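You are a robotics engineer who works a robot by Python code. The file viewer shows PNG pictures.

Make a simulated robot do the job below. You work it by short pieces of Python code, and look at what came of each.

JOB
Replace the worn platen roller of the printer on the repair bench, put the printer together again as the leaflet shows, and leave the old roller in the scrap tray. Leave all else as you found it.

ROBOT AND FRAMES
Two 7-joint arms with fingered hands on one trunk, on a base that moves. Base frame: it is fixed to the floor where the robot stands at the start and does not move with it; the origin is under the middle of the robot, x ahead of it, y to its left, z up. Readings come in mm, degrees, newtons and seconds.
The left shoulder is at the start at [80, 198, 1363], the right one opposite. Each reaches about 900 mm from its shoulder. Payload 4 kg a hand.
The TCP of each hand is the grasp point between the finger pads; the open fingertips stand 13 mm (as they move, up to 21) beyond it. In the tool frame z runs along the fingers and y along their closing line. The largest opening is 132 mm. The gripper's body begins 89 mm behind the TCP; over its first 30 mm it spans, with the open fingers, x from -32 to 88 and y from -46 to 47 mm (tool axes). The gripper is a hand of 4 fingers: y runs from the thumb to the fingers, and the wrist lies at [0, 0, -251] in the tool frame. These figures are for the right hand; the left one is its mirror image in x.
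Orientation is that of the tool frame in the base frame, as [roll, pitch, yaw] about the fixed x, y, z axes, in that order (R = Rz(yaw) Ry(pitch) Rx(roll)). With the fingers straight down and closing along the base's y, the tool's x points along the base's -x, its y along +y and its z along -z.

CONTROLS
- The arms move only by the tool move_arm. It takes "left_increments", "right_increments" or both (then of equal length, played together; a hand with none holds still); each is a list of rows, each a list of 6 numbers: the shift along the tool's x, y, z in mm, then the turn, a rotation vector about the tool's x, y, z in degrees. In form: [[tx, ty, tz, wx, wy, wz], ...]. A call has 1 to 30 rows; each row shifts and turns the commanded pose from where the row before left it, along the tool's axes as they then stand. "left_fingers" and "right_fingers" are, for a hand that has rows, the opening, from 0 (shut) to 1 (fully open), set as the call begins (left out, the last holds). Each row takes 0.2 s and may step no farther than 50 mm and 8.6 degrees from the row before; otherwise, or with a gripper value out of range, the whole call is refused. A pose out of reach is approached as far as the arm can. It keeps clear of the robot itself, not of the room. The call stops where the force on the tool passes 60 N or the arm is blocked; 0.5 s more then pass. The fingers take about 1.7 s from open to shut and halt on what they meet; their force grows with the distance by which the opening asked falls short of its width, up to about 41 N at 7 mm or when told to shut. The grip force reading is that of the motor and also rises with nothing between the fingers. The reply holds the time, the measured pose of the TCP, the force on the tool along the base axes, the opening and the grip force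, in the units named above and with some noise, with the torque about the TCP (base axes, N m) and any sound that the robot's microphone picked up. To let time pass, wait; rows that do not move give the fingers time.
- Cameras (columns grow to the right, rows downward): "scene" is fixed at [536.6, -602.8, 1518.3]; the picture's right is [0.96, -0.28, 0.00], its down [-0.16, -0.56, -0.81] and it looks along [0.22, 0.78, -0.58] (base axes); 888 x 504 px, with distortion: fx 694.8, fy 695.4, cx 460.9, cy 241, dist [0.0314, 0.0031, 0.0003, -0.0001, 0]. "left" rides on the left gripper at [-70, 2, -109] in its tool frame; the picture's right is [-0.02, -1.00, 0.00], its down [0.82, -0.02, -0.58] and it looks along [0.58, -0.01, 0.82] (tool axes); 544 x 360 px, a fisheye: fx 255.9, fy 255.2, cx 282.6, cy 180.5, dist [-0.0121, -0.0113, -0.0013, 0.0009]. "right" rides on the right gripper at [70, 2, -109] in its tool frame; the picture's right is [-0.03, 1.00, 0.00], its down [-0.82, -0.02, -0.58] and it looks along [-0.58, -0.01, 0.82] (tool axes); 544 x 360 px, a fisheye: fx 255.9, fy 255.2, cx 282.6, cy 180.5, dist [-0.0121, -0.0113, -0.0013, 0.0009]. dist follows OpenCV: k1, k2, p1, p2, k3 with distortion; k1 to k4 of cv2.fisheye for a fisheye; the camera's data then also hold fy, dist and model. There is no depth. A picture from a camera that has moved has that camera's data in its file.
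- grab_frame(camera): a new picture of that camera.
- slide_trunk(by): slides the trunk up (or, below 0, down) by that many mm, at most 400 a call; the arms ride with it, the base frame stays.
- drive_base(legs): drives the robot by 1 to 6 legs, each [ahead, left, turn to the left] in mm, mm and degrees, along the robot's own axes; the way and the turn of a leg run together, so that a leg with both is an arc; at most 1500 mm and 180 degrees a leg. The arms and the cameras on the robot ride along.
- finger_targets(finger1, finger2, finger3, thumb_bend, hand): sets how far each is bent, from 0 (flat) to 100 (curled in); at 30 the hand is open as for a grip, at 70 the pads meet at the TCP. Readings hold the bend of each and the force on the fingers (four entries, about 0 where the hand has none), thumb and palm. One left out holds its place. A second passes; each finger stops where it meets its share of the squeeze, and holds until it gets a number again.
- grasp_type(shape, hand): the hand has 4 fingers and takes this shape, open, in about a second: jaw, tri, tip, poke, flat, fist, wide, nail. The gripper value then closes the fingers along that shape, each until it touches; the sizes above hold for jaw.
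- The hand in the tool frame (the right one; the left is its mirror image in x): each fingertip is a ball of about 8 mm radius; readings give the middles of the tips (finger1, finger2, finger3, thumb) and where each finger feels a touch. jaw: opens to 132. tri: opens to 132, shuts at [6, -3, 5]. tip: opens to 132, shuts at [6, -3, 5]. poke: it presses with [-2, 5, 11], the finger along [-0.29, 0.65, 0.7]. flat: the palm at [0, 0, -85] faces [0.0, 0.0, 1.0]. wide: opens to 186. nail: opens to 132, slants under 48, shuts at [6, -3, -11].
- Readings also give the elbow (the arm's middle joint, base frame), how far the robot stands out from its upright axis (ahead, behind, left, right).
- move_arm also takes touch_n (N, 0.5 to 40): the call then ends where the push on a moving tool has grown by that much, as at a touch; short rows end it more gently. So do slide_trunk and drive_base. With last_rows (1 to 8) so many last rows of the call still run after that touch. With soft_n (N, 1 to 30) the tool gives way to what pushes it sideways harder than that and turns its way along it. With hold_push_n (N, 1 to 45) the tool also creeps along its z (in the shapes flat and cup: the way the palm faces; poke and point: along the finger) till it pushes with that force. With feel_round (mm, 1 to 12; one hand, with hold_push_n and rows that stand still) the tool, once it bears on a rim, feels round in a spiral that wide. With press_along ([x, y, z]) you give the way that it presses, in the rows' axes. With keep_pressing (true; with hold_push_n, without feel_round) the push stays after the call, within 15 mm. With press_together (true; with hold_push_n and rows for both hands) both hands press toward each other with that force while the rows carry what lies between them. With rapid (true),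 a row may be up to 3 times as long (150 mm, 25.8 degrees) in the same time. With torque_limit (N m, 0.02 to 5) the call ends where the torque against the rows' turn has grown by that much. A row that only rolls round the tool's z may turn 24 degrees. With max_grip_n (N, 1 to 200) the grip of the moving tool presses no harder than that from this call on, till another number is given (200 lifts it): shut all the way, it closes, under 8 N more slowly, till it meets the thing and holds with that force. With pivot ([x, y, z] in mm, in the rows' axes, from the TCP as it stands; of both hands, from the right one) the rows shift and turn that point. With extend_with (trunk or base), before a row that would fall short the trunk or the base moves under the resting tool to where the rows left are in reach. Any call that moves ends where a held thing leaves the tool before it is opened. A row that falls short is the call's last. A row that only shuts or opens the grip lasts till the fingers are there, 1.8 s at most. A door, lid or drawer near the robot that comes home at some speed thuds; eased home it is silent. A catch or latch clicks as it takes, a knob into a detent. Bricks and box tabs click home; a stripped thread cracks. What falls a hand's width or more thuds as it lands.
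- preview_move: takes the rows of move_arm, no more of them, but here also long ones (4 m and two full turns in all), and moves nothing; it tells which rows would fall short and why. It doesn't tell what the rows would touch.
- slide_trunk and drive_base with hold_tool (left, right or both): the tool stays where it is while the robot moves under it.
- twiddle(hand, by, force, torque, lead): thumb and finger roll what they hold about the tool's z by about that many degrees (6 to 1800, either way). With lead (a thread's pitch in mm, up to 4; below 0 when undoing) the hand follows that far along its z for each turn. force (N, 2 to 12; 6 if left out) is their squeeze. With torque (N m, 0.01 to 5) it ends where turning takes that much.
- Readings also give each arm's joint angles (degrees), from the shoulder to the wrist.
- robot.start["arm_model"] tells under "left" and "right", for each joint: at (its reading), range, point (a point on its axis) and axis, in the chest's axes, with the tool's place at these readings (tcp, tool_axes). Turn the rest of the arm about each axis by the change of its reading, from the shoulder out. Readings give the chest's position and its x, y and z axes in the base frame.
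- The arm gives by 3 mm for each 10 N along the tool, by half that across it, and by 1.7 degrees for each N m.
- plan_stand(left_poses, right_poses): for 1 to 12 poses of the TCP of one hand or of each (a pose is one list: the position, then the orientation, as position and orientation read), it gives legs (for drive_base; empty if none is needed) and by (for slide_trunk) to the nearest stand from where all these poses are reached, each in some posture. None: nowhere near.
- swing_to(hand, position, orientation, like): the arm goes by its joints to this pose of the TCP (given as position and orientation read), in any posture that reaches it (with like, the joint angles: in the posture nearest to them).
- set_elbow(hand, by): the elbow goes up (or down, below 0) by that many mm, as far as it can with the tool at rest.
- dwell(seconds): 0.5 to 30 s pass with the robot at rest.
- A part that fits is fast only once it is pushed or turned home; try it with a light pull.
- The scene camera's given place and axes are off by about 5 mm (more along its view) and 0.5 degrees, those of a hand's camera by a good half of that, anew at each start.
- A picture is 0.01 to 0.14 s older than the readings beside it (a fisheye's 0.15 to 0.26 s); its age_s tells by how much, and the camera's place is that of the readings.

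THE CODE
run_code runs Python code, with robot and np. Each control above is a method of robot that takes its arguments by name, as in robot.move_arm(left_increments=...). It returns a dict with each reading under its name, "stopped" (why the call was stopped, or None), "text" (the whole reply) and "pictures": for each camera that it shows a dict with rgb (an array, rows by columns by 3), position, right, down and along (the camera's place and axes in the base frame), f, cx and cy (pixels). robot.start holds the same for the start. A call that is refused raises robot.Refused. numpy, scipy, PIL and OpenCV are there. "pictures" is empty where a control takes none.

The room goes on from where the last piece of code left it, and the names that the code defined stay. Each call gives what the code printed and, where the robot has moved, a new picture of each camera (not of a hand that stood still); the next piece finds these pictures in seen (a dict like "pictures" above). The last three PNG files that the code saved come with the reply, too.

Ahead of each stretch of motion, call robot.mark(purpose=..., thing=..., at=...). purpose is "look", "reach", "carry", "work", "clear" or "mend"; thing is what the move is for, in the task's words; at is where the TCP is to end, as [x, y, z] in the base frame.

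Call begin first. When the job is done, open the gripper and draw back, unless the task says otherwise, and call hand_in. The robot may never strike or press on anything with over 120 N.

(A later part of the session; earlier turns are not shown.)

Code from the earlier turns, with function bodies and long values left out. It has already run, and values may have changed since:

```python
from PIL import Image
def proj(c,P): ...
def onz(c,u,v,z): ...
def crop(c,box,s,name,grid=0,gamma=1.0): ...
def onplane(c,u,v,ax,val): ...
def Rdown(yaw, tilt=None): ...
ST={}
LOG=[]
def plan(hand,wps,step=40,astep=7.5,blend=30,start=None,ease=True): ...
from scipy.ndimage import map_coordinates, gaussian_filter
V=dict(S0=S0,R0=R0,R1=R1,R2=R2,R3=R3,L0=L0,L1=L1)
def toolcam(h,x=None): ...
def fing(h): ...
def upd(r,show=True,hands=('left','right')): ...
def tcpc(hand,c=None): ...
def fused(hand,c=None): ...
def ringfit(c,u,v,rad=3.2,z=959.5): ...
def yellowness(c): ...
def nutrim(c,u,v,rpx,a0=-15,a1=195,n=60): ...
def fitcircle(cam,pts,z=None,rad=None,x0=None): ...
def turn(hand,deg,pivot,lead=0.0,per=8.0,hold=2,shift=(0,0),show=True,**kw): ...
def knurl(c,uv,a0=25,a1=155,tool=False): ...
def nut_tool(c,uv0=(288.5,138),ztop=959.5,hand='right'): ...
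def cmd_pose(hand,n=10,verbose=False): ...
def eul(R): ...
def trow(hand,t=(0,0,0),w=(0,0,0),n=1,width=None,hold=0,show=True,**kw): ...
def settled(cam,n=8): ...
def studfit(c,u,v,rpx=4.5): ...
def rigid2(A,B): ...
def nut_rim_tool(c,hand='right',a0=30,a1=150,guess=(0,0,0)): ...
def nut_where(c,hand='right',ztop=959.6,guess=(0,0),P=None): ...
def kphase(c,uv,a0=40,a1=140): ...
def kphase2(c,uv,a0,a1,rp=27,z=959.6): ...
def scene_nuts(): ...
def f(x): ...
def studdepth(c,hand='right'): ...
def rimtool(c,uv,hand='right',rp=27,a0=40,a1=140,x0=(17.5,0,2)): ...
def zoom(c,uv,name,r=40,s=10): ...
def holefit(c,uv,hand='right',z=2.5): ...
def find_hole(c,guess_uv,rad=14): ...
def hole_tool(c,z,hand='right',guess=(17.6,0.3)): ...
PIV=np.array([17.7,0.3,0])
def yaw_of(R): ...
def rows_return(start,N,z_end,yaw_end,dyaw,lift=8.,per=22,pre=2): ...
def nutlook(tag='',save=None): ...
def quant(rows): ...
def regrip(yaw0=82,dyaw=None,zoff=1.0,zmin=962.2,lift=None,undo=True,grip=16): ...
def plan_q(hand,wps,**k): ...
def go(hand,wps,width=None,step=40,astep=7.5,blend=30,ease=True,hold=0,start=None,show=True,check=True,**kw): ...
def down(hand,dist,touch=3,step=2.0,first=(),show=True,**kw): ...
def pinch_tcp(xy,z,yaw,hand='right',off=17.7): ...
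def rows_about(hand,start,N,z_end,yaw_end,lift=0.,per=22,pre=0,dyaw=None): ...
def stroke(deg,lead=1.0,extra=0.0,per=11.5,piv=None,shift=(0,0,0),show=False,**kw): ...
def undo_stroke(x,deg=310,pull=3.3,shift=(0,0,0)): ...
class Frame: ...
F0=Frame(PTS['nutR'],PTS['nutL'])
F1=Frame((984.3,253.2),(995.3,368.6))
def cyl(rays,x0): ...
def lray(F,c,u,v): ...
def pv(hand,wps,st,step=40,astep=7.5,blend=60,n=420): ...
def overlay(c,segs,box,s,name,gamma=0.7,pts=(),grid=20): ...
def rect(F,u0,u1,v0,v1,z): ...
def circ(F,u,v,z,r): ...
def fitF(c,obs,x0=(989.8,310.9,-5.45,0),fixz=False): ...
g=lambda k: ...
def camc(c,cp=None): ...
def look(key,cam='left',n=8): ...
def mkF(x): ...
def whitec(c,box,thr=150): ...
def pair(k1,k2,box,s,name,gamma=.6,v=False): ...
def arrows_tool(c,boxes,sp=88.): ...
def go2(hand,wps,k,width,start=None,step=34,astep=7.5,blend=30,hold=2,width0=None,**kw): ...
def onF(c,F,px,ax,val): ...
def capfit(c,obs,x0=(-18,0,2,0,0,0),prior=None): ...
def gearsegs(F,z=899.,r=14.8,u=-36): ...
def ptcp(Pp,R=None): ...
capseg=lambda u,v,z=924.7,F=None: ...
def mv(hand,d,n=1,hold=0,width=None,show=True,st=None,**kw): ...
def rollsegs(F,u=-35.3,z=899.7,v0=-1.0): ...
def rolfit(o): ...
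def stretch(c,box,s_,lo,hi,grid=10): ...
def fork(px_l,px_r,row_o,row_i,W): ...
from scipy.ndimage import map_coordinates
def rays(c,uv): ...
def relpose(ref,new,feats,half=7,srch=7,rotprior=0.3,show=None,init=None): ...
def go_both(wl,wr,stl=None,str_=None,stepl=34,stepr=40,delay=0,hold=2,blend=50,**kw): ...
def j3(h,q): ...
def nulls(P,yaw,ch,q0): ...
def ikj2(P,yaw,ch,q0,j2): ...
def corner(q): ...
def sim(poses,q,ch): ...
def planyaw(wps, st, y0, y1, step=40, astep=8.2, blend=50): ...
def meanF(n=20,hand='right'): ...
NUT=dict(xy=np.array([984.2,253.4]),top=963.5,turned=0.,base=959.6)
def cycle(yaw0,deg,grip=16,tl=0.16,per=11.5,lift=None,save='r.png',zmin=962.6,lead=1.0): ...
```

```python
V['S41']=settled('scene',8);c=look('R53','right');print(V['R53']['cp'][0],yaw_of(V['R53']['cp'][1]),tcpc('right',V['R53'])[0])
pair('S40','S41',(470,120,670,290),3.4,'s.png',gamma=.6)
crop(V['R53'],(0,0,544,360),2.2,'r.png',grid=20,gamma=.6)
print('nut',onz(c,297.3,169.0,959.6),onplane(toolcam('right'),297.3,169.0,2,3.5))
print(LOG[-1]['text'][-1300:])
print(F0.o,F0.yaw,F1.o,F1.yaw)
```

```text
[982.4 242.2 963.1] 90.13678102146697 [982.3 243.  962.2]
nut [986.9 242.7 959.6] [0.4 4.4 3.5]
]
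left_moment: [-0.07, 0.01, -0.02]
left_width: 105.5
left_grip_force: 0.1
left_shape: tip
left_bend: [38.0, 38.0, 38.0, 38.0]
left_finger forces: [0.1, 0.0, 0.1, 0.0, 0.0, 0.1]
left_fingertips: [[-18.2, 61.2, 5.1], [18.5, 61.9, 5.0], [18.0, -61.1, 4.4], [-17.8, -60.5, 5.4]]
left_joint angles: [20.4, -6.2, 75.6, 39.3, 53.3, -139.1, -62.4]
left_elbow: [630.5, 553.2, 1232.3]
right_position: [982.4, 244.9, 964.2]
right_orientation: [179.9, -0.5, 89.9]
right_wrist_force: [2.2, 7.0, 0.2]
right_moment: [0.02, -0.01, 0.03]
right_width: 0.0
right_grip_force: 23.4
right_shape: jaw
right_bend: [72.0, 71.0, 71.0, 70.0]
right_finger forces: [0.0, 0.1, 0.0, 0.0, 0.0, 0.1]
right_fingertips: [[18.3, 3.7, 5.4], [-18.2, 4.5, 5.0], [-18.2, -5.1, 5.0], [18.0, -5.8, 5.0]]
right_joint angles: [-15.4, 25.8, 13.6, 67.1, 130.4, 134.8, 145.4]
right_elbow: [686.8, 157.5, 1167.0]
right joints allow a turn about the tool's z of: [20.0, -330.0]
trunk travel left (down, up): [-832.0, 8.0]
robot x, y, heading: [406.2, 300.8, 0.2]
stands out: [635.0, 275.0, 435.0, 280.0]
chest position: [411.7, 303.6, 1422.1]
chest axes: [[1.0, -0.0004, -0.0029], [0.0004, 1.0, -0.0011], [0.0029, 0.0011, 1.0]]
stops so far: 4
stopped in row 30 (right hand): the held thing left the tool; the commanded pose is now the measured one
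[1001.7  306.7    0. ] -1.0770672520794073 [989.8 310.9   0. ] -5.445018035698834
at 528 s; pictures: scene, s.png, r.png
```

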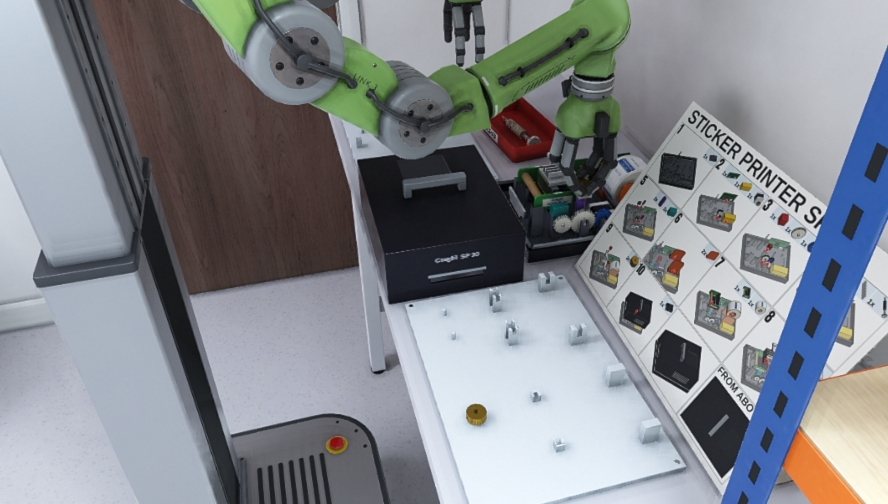

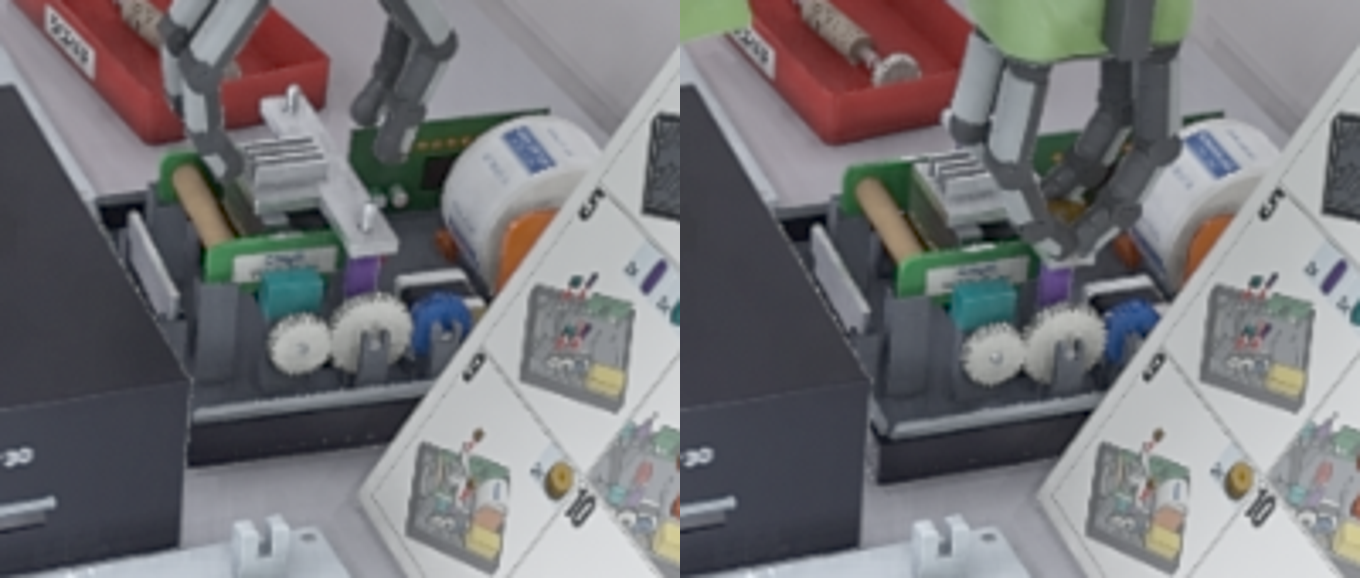

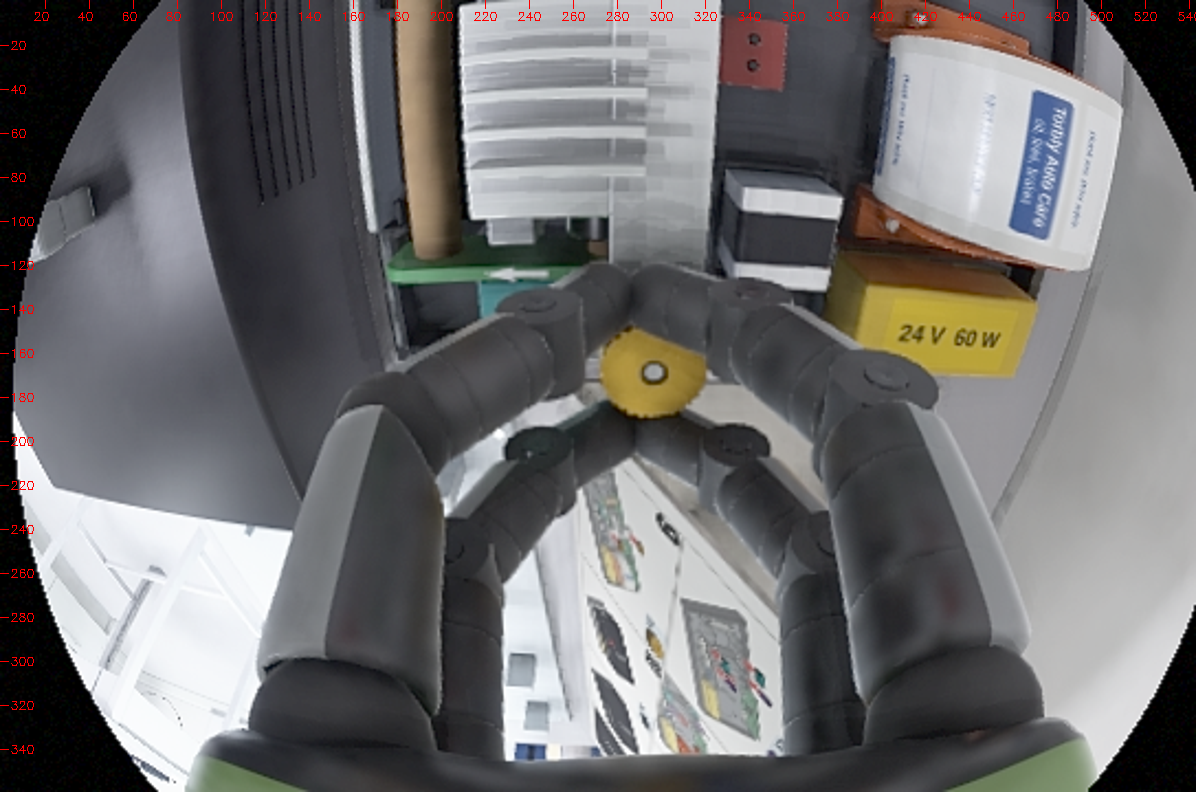

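```python
for i in list(range(22,42))+[59,60,61,62]:
    l=LOG[i]
    if 'right_position' in l: print(i,l['clock'],l['right_position'],l['right_orientation'][2],'w',l['right_width'],'g',l['right_grip_force'],'F',l.get('right_mean force',l['right_wrist_force']),'Mz',l['right_moment'][2],'ff',[l['right_finger forces'][k] for k in(0,1,2,4)],l['right_shape'],str(l['stopped'])[:60])
print(holefit(V['R53'],(297.3,169.0),z=3.3))
Image.fromarray(stretch(V['R53'],(285,157,309,181),24,20,200,grid=4)).save('r.png')
```

```text
22 63.1 [1009.9, 230.4, 960.2] 126.8 w 32.3 g 0.0 F [0.54, -0.36, -0.14] Mz 0.01 ff [0.1, 0.1, 0.1, 0.0] tip None
23 63.8 [1006.3, 236.3, 958.9] 127.3 w 32.5 g 0.0 F [0.9, 0.3, -0.6] Mz -0.01 ff [0.0, 0.0, 0.1, 0.0] tip None
24 64.5 [1009.6, 233.9, 957.1] 127.3 w 32.5 g 0.1 F [0.49, -0.03, -0.11] Mz 0.02 ff [0.0, 0.1, 0.0, 0.0] tip None
25 67.1 [1010.3, 230.2, 958.2] 127.0 w 14.0 g 40.6 F [0.53, -0.61, 0.13] Mz -0.14 ff [33.1, 0.0, 0.0, 33.3] tip None
26 69.6 [1016.0, 238.2, 964.4] 144.9 w 0.2 g 40.6 F [7.92, -0.12, 7.02] Mz 0.02 ff [0.0, 0.0, 0.0, 0.0] tip stopped in row 9 (right hand): the held thing left the tool;
27 71.8 [983.6, 253.2, 972.0] 145.0 w 28.9 g 0.1 F [-0.08, 0.17, 0.39] Mz 0.01 ff [0.1, 0.0, 0.1, 0.0] tip None
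28 72.7 [986.2, 252.6, 962.1] 145.0 w 29.1 g 0.1 F [1.2, 0.1, 1.7] Mz -0.04 ff [1.5, 0.0, 0.1, 0.0] tip None
29 75.5 [984.8, 251.4, 960.4] 144.9 w 0.1 g 19.9 F [-1.38, -0.61, 1.9] Mz -0.04 ff [0.1, 0.1, 0.0, 0.0] tip None
30 76.7 [985.2, 252.9, 960.6] 145.1 w 35.2 g 0.0 F [-1.19, -0.48, 0.84] Mz -0.02 ff [1.8, 0.0, 0.1, 0.0] tip None
31 78.2 [999.9, 243.5, 960.5] 145.1 w 35.2 g 0.0 F [-0.19, 0.48, 2.24] Mz 0.01 ff [2.1, 0.0, 0.0, 0.0] tip None
32 79.3 [999.5, 243.8, 962.0] 145.1 w 35.2 g 0.0 F [0.26, -0.14, 0.4] Mz 0.02 ff [0.1, 0.0, 0.1, 0.0] tip None
33 82.0 [999.4, 243.6, 962.1] 145.1 w 16.2 g 7.1 F [-0.52, -0.61, 0.01] Mz 0.04 ff [7.0, 0.0, 0.0, 8.3] tip None
34 82.9 [999.7, 245.7, 961.3] 149.8 w 16.2 g 7.1 F [-2.17, -0.01, 0.9] Mz -0.08 ff [6.8, 0.1, 0.1, 8.5] tip None
35 84.1 [999.3, 245.3, 961.0] 149.7 w 15.3 g 22.2 F [-2.26, -0.55, 1.04] Mz -0.1 ff [20.9, 0.1, 0.1, 23.2] tip None
36 85.0 [1001.2, 246.8, 961.3] 154.5 w 15.1 g 21.5 F [-0.22, -0.31, 0.05] Mz -0.19 ff [22.4, 0.1, 0.0, 22.8] tip None
37 86.7 [1003.7, 255.2, 962.5] 179.7 w 15.0 g 22.1 F [-1.02, -0.05, 0.02] Mz -0.12 ff [22.4, 0.1, 0.0, 22.6] tip None
38 92.8 [969.6, 244.0, 962.9] 32.4 w 15.0 g 21.5 F [-2.61, 1.83, 0.66] Mz -0.01 ff [21.6, 0.1, 0.0, 23.4] tip None
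39 99.0 [981.8, 236.7, 961.3] 81.8 w 34.4 g 0.0 F [-0.35, 0.13, 0.03] Mz 0.01 ff [0.0, 0.0, 0.0, 0.0] tip None
40 100.7 [982.2, 236.5, 960.8] 81.9 w 13.7 g 14.9 F [-0.01, -0.02, 0.2] Mz 0.03 ff [0.8, 0.0, 0.1, 1.5] tip None
41 106.8 [968.8, 242.9, 962.0] 32.3 w 13.5 g 15.5 F [-2.51, 1.34, 0.2] Mz 0.01 ff [13.6, 0.0, 0.0, 16.4] tip None
59 173.2 [994.0, 351.6, 962.6] 85.2 w 33.0 g 0.1 F [0.01, -0.33, 0.08] Mz -0.01 ff [0.0, 0.1, 0.1, 0.1] tip None
60 175.6 [992.6, 350.6, 961.3] 85.2 w 12.9 g 16.2 F [-1.23, 0.13, 0.24] Mz 0.0 ff [13.7, 0.1, 0.0, 15.0] tip None
61 177.9 [1002.1, 350.6, 960.8] 114.8 w 13.3 g 22.7 F [-3.31, 0.55, -0.27] Mz -0.11 ff [20.2, 0.1, 0.1, 22.5] tip None
62 183.2 [977.3, 365.1, 962.4] 17.4 w 13.2 g 23.0 F [-2.64, 2.86, -0.2] Mz 0.04 ff [19.2, 0.0, 0.0, 22.5] tip None
([0.36, 4.19, 3.16], 0.54, 0.05)
at 528 s; pictures: r.png
```

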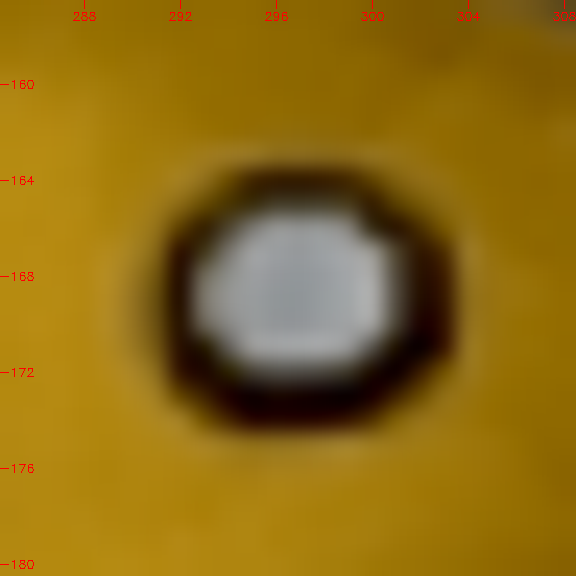

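```python
c=camc(V['R53'],tcpc('right',V['R53']))
a,b=onz(c,278.5,5,948),onz(c,277.5,115,948);print('bar edge',a,b,np.degrees(np.arctan2(-(a-b)[0],(a-b)[1])))
print('nut',onz(c,297.3,169.0,959.6))
NUT['xy']=np.array([986.8,243.2]);NUT['top']=959.6
robot.mark(purpose='mend',thing='pinch the first thumb nut anew to finish tightening',at=pinch_tcp(NUT['xy'],962.2,185).round(1).tolist())
PC=cmd_pose('right',8)
rows=quant(rows_about('right',PC,NUT['xy'],962.2,185,lift=12,per=12,pre=4,dyaw=95))
print(len(rows),robot.preview_move(right_increments=rows,pivot=PIV.tolist())['text'][:60] if False else '')
r=upd(robot.move_arm(right_increments=rows+[[0]*6]*3,right_fingers=37/132,pivot=PIV.tolist(),rapid=True),True,('right',))
c,x,PC=nutlook(' open',save='r.png')
```

```text
bar edge [979.3 322.4 948. ] [977.4 268.4 948. ] -2.0242664197493907
nut [986.7 244.  959.6]
14 
t 533.2 stopped: None
right [1004.2, 245.4, 961.0] [179.9, -0.2, -175.1] F [-0.5, -0.5, 0.6] M [0.02, -0.01, 0.0] w 36.9 g 0.1 [-0.29, -0.05, 0.36]
  > stops so far: 4
 open hole [16.6, 1.35, 3.18] z 2.9 rim [18.2, 1.3, 0.2] depth 0.57 | cmdN [987.8, 244.4, 962.3] measN [988.1, 244.5, 962.3] F [-0.3, -0.0, 0.4] Mz -0.008 ff [0.1, 0.0, 0.0, 0.0, 0.1, 0.0]
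at 533 s; pictures: scene, right, r.png
```

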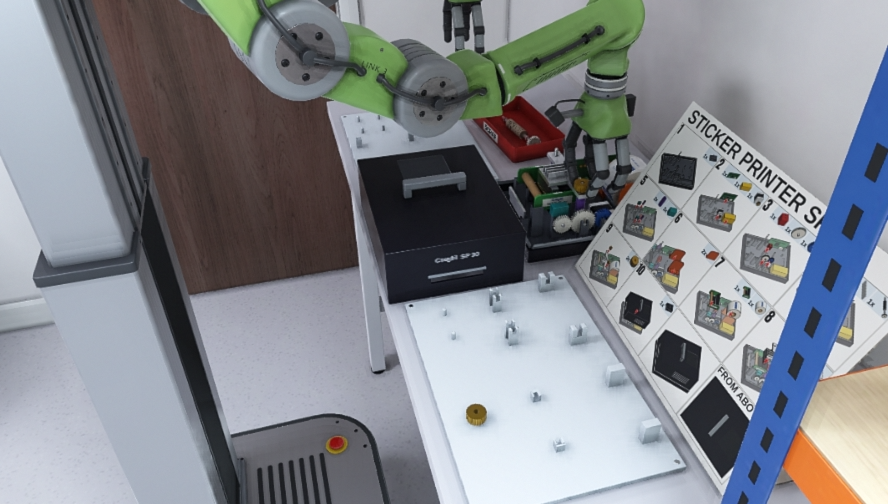

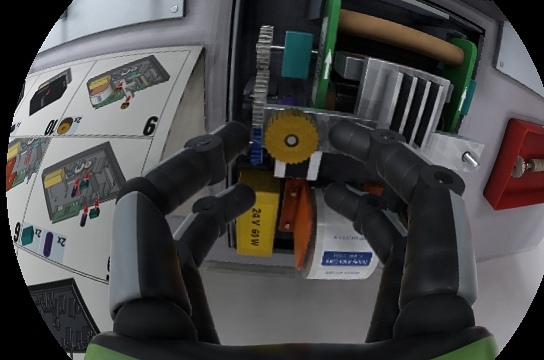

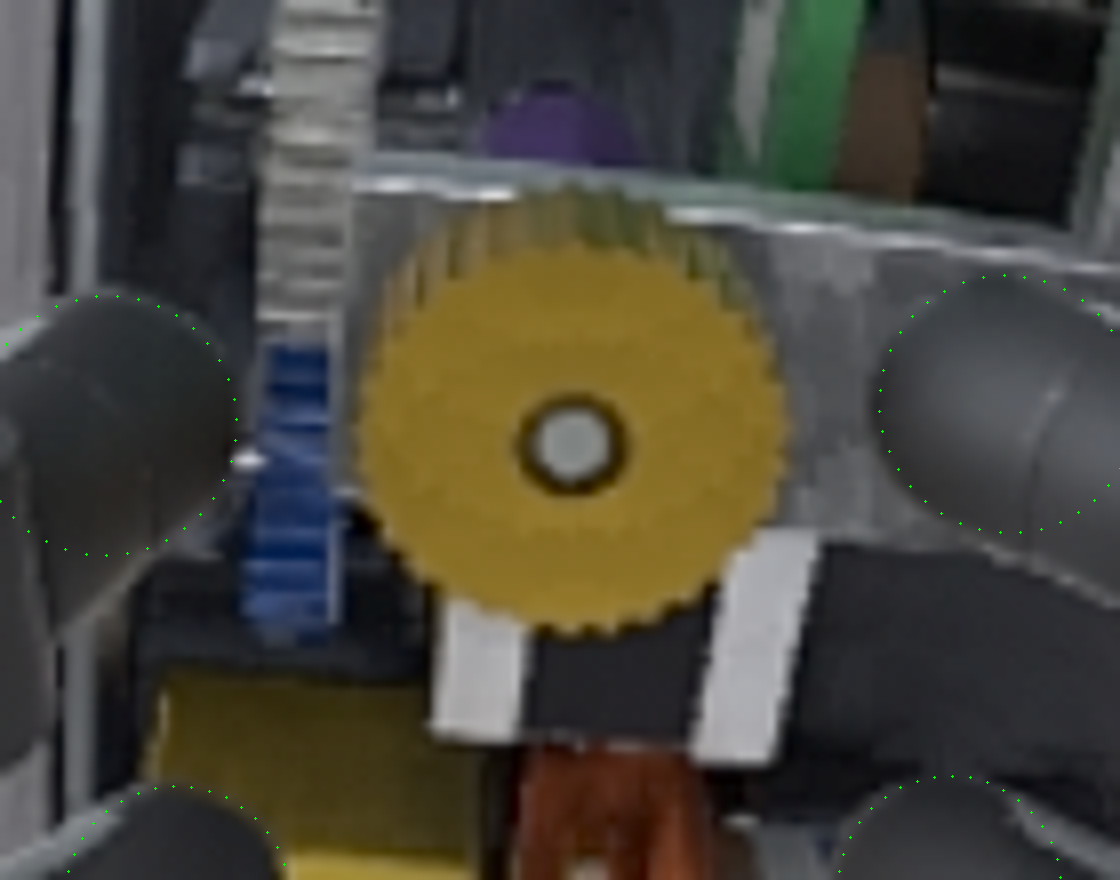

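```python
V['R54']=c;c['cp']=PC
cc=camc(c);crop(c,(440,130,500,185),14,'r2.png',grid=5,gamma=.7)
r=trow('right',(-1.1,0.8,0),n=1,hold=3,show=False,width=None)
c,x,PC=nutlook(' open',save='r.png');V['R55']=c;c['cp']=PC
```

```text
open hole [17.9, 1.08, 3.21] z 2.6 rim [17.2, 1.2, 3.9] depth 0.45 | cmdN [987.6, 244.8, 962.4] measN [988.0, 244.5, 961.6] F [0.3, 0.2, 0.4] Mz -0.001 ff [0.0, 0.0, 0.0, 0.0, 0.1, 0.1]
at 534 s; pictures: scene, r2.png, r.png
```

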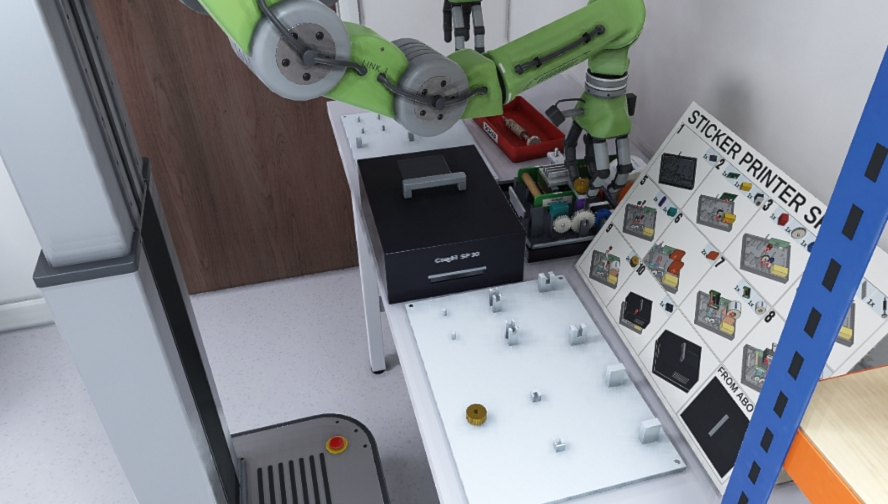

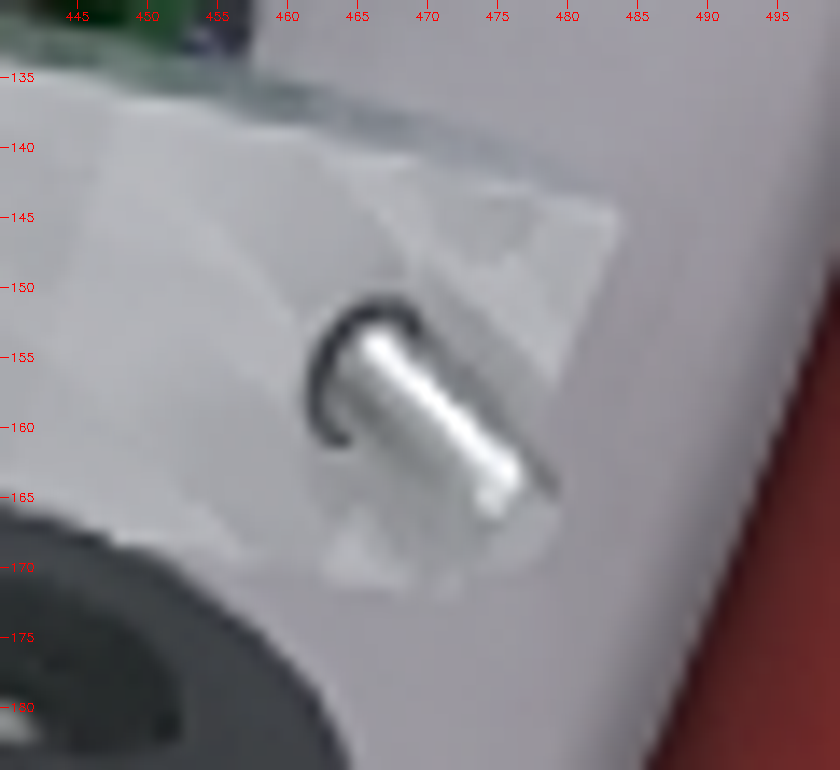

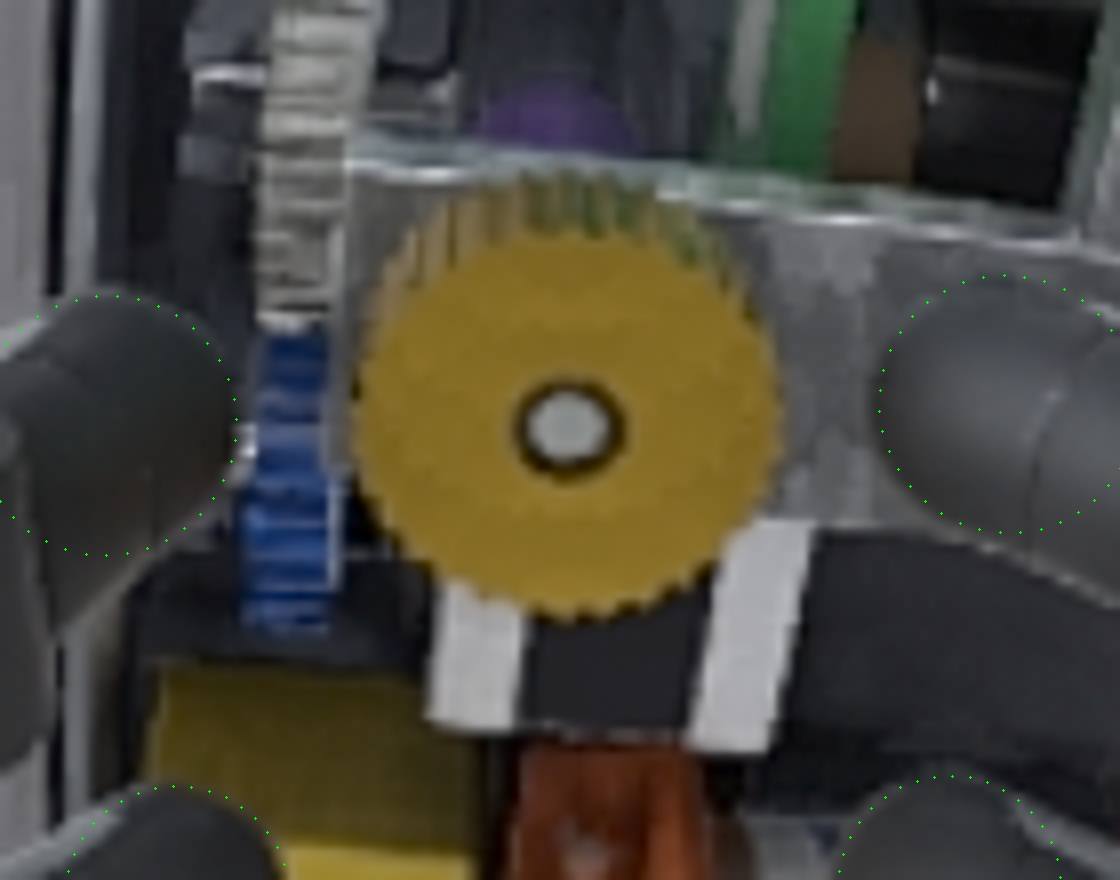

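```python
def knurl(c,x,z=2.6):
    tc=toolcam('right');g=gaussian_filter(yellowness(c),0.4);a=np.radians(np.arange(130,230,0.5))
    P=np.stack([x[0]+12.0*np.cos(a),x[1]+12.0*np.sin(a),0*a+z],1);uv=proj(tc,P);p=map_coordinates(g,[uv[:,1],uv[:,0]],order=1)
    p=(p-gaussian_filter(p,20))*np.hanning(len(p));sp={n:np.sum(p*np.exp(-1j*n*(a-np.pi))) for n in range(24,50)}
    n=max(sp,key=lambda k:abs(sp[k]));return n,round(float(np.degrees(np.angle(sp[n]))/n),2),round(abs(sp[n]))
robot.mark(purpose='work',thing='tighten the first thumb nut',at=[1003,238,962])
r=trow('right',(0,0.3,0),width=0,hold=8,max_grip_n=22,show=False)
c,x,PC=nutlook(' grip');print(knurl(c,x))
r=turn('right',16,[x[0],x[1],0],per=4,hold=3,show=True,torque_limit=0.2)
c,x,PC=nutlook(' turned',save='r.png');print(knurl(c,x),yaw_of(PC[1]))
```

```text
grip hole [17.85, 1.03, 3.14] z 2.3 rim [17.6, 1.1, 2.7] depth 0.35 | cmdN [987.6, 245.2, 962.2] measN [988.1, 244.4, 961.2] F [0.2, -0.1, 0.1] Mz -0.067 ff [19.7, 0.0, 0.0, 0.1, 20.1, 0.1]
(30, -1.11, 155)
t 538.7 stopped: stopped in row 6 (right hand): the torque grew by the amount asked; the commanded pose is now the measured one
right [1006.6, 241.0, 962.3] [-179.8, -0.1, 170.2] F [0.4, -0.8, 0.6] M [0.01, -0.01, 0.14] w 12.4 g 21.3 
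  > stops so far: 4
 turned hole [18.19, 0.81, 3.19] z 2.2 rim [18.6, 0.7, 1.8] depth 0.71 | cmdN [987.7, 245.0, 961.7] measN [988.0, 244.5, 961.3] F [0.4, -0.8, 0.6] Mz 0.127 ff [20.1, 0.1, 0.0, 0.0, 20.9, 0.0]
(30, -1.27, 161) 169.98727725282325
at 539 s; pictures: scene, right, r.png
```

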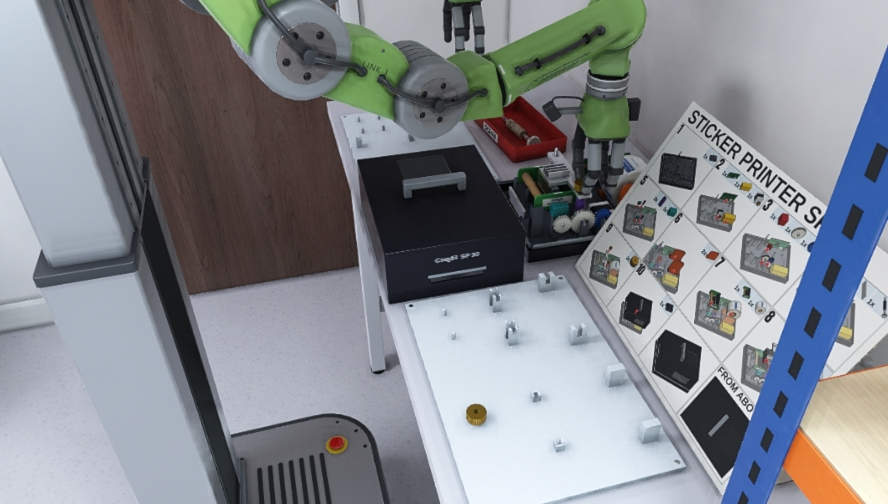

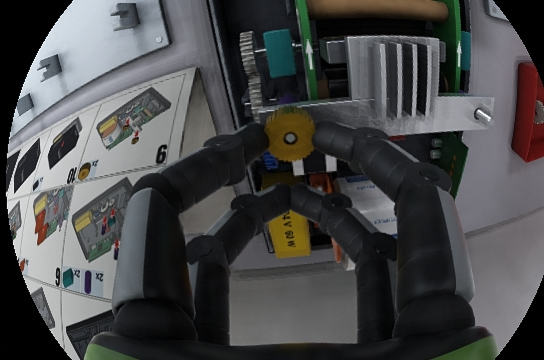

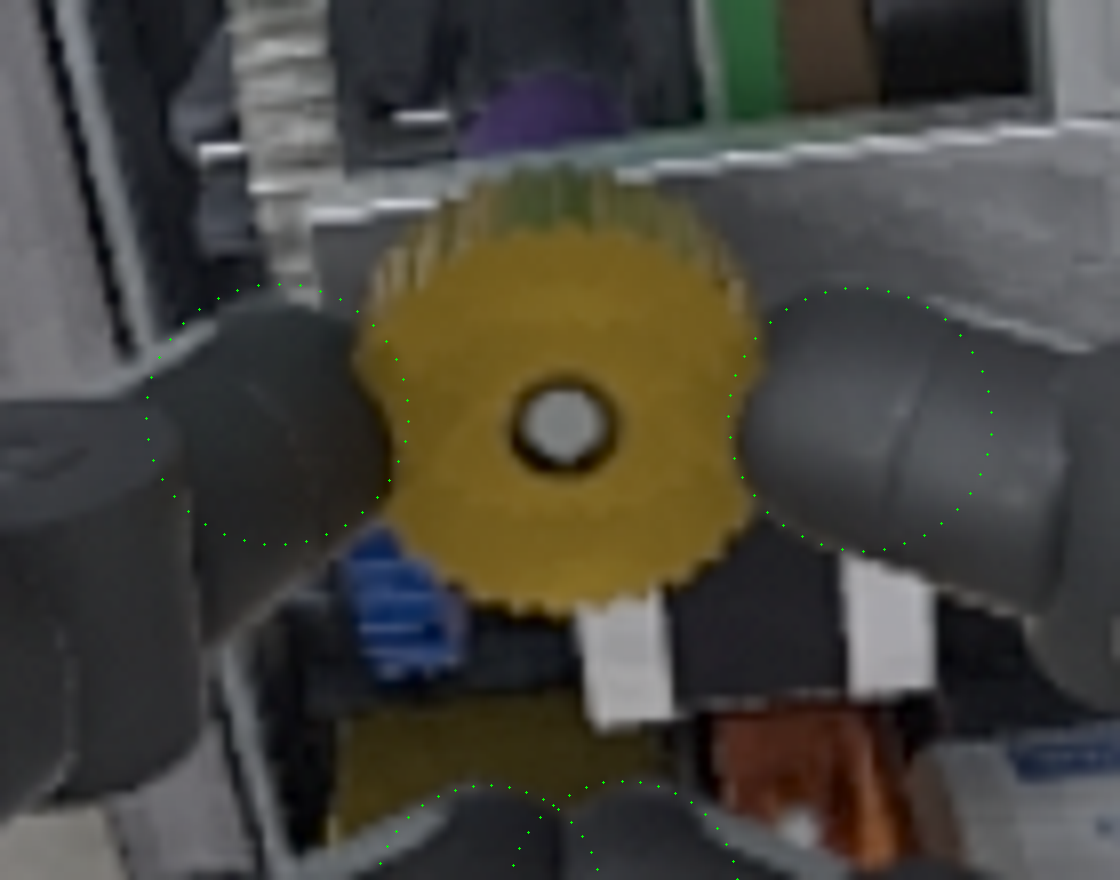

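```python
r=turn('right',7,[x[0],x[1],0],per=2.4,hold=3,show=True,torque_limit=0.13)
c,x,PC=nutlook(' turned',save='r.png');print(knurl(c,x),yaw_of(PC[1]),yaw_of(tcpc('right',c)[1]))
```

```text
t 540.3 stopped: None
right [1005.1, 239.4, 961.8] [-179.5, -0.2, 163.4] F [0.4, -0.3, 0.6] M [-0.01, 0.02, 0.22] w 12.5 g 22.3 [-0.36, -0.54, 0.16]
  > stops so far: 4
 turned hole [18.46, 0.8, 3.17] z 1.7 rim [10.5, 1.2, 15.4] depth 0.71 | cmdN [987.4, 245.2, 961.8] measN [988.1, 243.8, 960.3] F [-0.4, -0.5, 0.2] Mz 0.217 ff [20.5, 0.0, 0.0, 0.0, 21.1, 0.0]
(30, 0.04, 156) 162.96418049590145 163.38496607225048
at 540 s; pictures: scene, right, r.png
```

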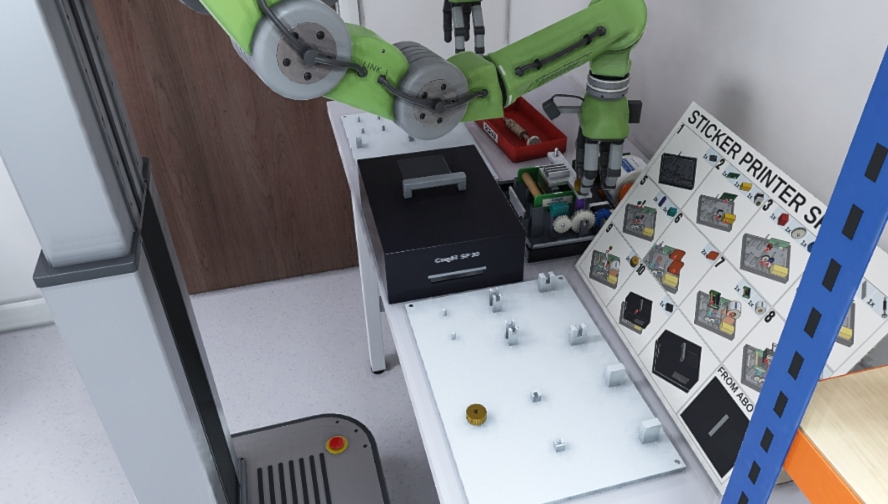

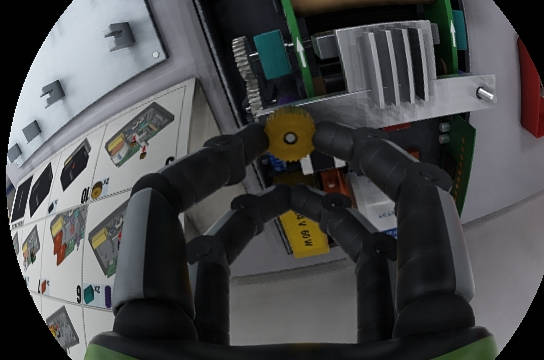

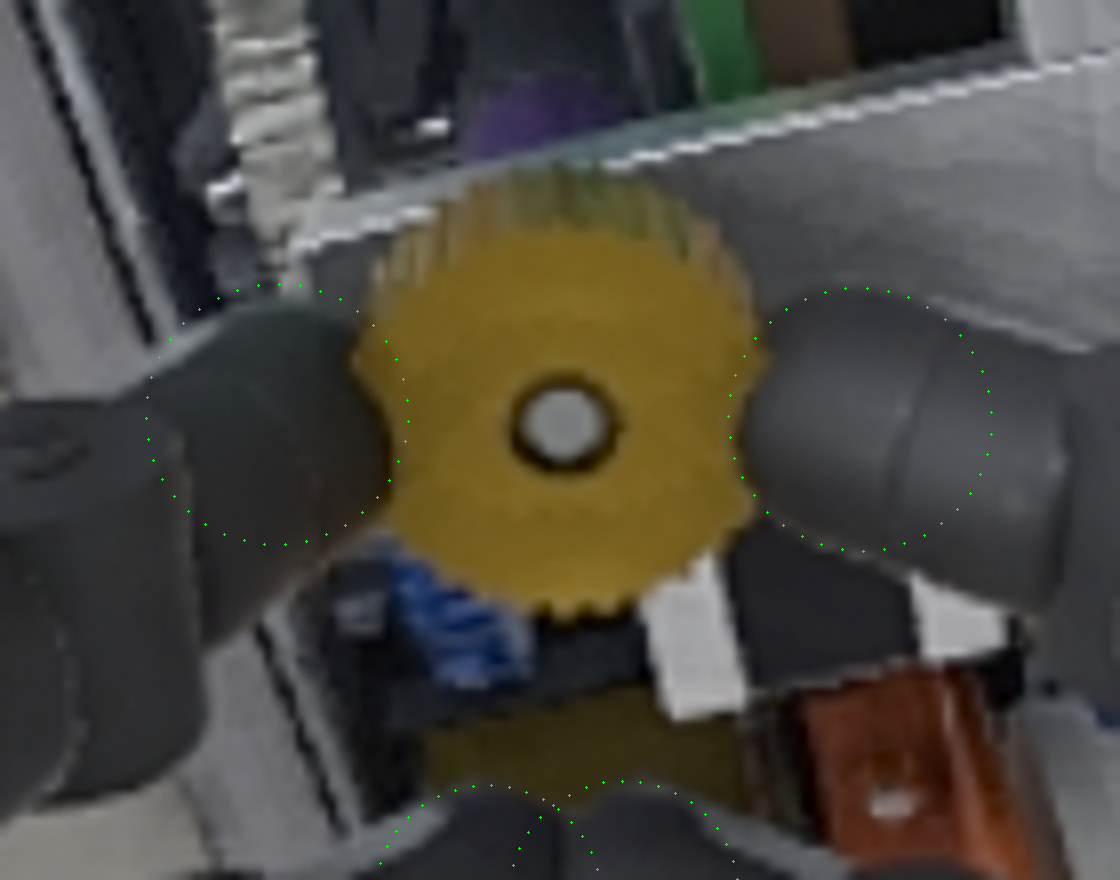

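```python
r=turn('right',4,[x[0],x[1],0],per=2.0,hold=3,show=True,torque_limit=0.1)
c,x,PC=nutlook(' turned');print(knurl(c,x),yaw_of(PC[1]),yaw_of(tcpc('right',c)[1]))
V['R56']=c;c['cp']=PC
crop(c,(455,70,515,125),14,'r2.png',grid=5,gamma=.7)
c4=camc(V['R54']);print('left stud from R54: hole',onz(c4,466.3,156.6,948),'top',onz(c4,475.8,166.3,959.1))
```

```text
t 541.8 stopped: None
right [1005.3, 237.6, 961.1] [-180.0, 0.2, 159.4] F [-0.2, -2.3, 0.6] M [-0.03, 0.01, 0.25] w 12.4 g 22.1 [-1.5, -2.05, -0.19]
  > stops so far: 4
 turned hole [18.41, 0.68, 3.19] z 1.9 rim [10.9, 1.0, 14.7] depth 0.6 | cmdN [987.4, 244.9, 961.7] measN [987.5, 245.3, 960.6] F [-1.5, -2.0, -0.2] Mz 0.21 ff [20.3, 0.0, 0.0, 0.0, 22.5, 0.0]
(30, 0.9, 221) 158.94351551622603 159.4622783012854
left stud from R54: hole [991.5 359.8 948. ] top [991.8 360.6 959.1]
at 542 s; pictures: scene, right, r2.png
```

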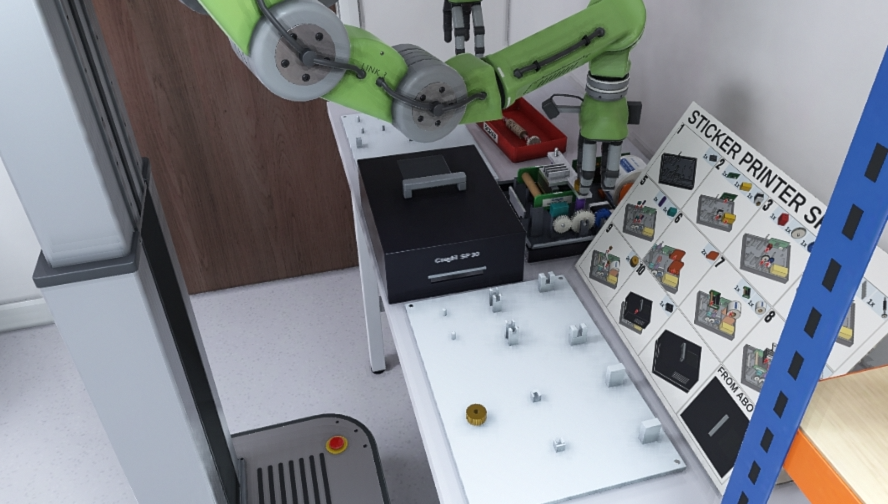

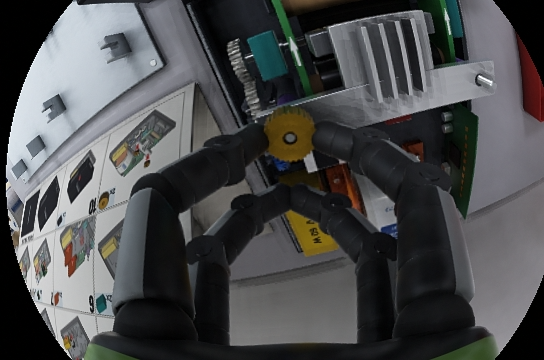

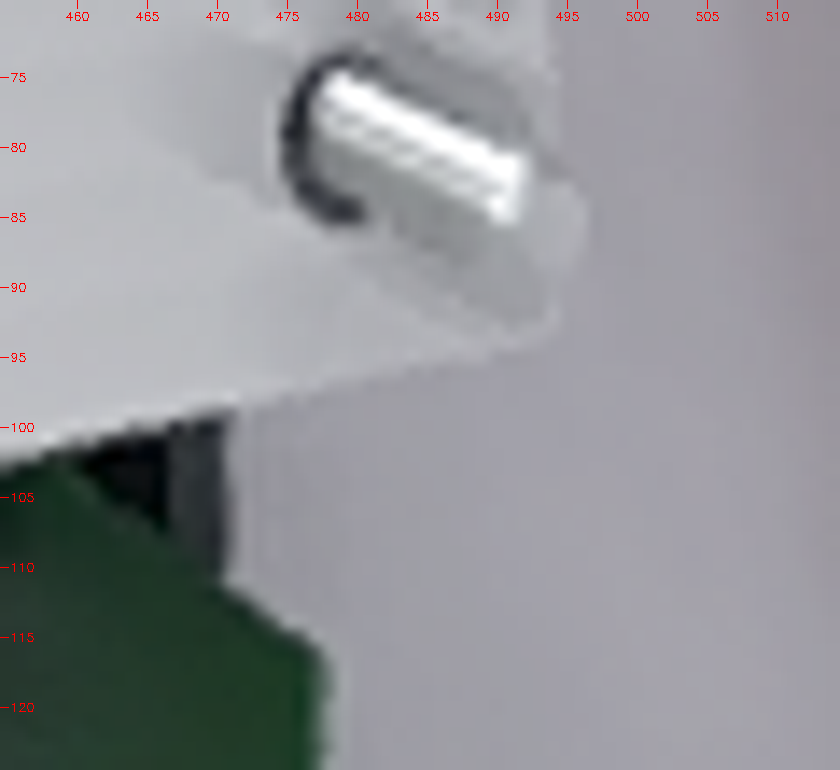

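```python
F2=mkF([989.7,302.5,-2.0,0])
print('nut2',onz(camc(V['R45']),149,85.3,869.5),onz(camc(V['R46']),134.6,93,869.5),onz(camc(V['R48']),155,81,869.5))
N2=np.array([712.0,-71.5]);st=cmd_pose('right',8);print(st[0],yaw_of(st[1]))
for yaw in (260,240):
    Tn=pinch_tcp(N2,888,yaw)
    wp0=[(st[0]+[0,0,32],None,20),((925,170,998),None),((880,20,965),None),((790,-60,930),None,40),(Tn+[0,0,14],None,12),(Tn,None)]
    wp=planyaw(wp0,st,159,yaw);wp[0]=(wp[0][0],st[1],20);wp[-2]=(wp[-2][0],Rdown(yaw),12)
    print(pv('right',wp,st,step=32,astep=7.5,blend=60))
    rows,poses=plan('right',wp,32,7.5,60,st);qs=sim(poses,np.array(ST['right_joint angles']),np.array(ST['chest position']))
    print([corner(q).round(0).tolist() for q in qs[::2]],corner(qs[-1]).round(0),qs[-1].round(0))
    print([(p.round(0).tolist(),round(yaw_of(R))) for p,R in poses[::2]])
```

```text
nut2 [712.9 -72.2 869.5] [713.1 -73.  869.5] [713.9 -73.7 869.5]
[1004.4  237.7  961.7] 158.94351551622603
(19, 'every row is in reach | right ')
[[85.0, -145.0], [60.0, -151.0], [26.0, -156.0], [3.0, -152.0], [-4.0, -141.0], [-10.0, -126.0], [-16.0, -109.0], [-20.0, -87.0], [-30.0, -65.0], [-28.0, -61.0]] [-28. -61.] [ 35. -39.  53.  83. 139. 120. -66.]
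[([1004.0, 238.0, 974.0], 159), ([976.0, 214.0, 995.0], 168), ([939.0, 177.0, 996.0], -178), ([912.0, 126.0, 988.0], -166), ([895.0, 70.0, 976.0], -153), ([869.0, 18.0, 962.0], -141), ([830.0, -24.0, 946.0], -129), ([783.0, -54.0, 927.0], -117), ([728.0, -55.0, 907.0], -103), ([715.0, -54.0, 888.0], -100)]
(18, 'every row is in reach | right ')
[[85.0, -145.0], [56.0, -152.0], [20.0, -156.0], [2.0, -149.0], [-3.0, -137.0], [-9.0, -122.0], [-14.0, -103.0], [-19.0, -81.0], [-24.0, -66.0]] [-23. -66.] [ 35. -36.  50.  85. 138. 122. -47.]
[([1004.0, 238.0, 974.0], 159), ([972.0, 210.0, 995.0], 167), ([931.0, 165.0, 994.0], -180), ([907.0, 110.0, 985.0], -169), ([889.0, 53.0, 972.0], -159), ([858.0, 3.0, 957.0], -149), ([815.0, -37.0, 940.0], -139), ([763.0, -58.0, 919.0], -129), ([722.0, -56.0, 896.0], -120)]
at 542 s; pictures: scene
```

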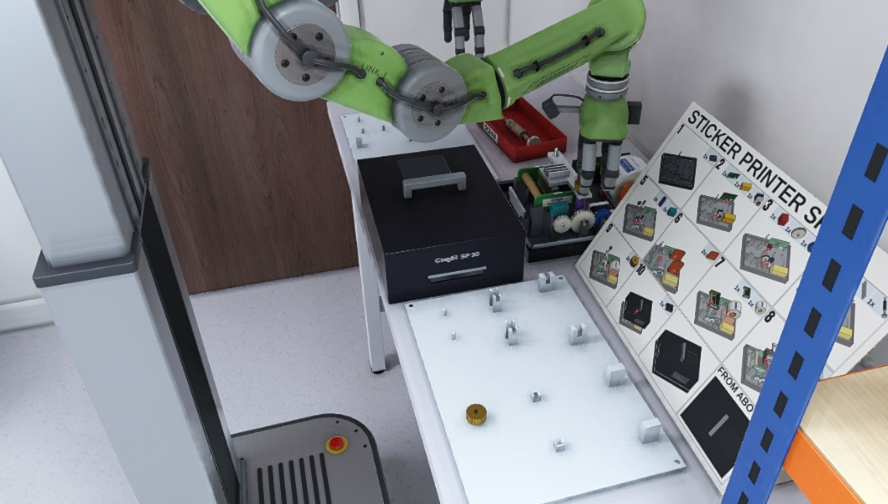

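```python
N2=np.array([712.9,-72.4]);yaw=240;Tn=pinch_tcp(N2,887,yaw)
wp0=[(st[0]+[0,0,32],None,20),((925,170,998),None),((880,20,965),None),((790,-60,930),None,40),(Tn+[0,0,14],None,12),(Tn,None)]
wp=planyaw(wp0,st,159,yaw);wp[0]=(wp[0][0],st[1],20);wp[-2]=(wp[-2][0],Rdown(yaw),12)
rows,poses=plan('right',wp,30,7.5,60,st);rows=[[0]*6]*4+quant(rows)+[[0]*6]*2;print(len(rows))
robot.mark(purpose='reach',thing='second thumb nut',at=pinch_tcp(N2,872.5,yaw).round(1).tolist())
r=upd(robot.move_arm(right_increments=rows,right_fingers=37/132,max_grip_n=16),True,('right',))
print(ST['right_joint angles'],ST['chest position'])
c=look('R57','right');print(V['R57']['cp'][0],tcpc('right',V['R57'])[0])
u,v=proj(c,(*N2,869.5))[0];print(u,v,rimtool(V['R57'],(u,v),rp=23,a0=20,a1=160,x0=(17.5,0,17)))
overlay(c,[],(200,60,380,220),5,'r.png',pts=[(*N2,869.5)])
```

```text
25
t 548.7 stopped: None
right [721.6, -58.3, 886.9] [179.7, 0.0, -119.8] F [0.0, 0.2, 0.0] M [-0.03, 0.02, 0.02] w 37.2 g 0.0 [-0.06, -0.05, -0.2]
  > stops so far: 4
[35.1, -34.9, 48.6, 84.5, 138.0, 122.0, -47.4] [409.5, 303.4, 1422.6]
[722.  -57.1 886.6] [722.6 -57.4 885.7]
288.2382654980608 126.61932116272786 [14.5  1.3 18.9]
at 549 s; pictures: scene, right, r.png
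```

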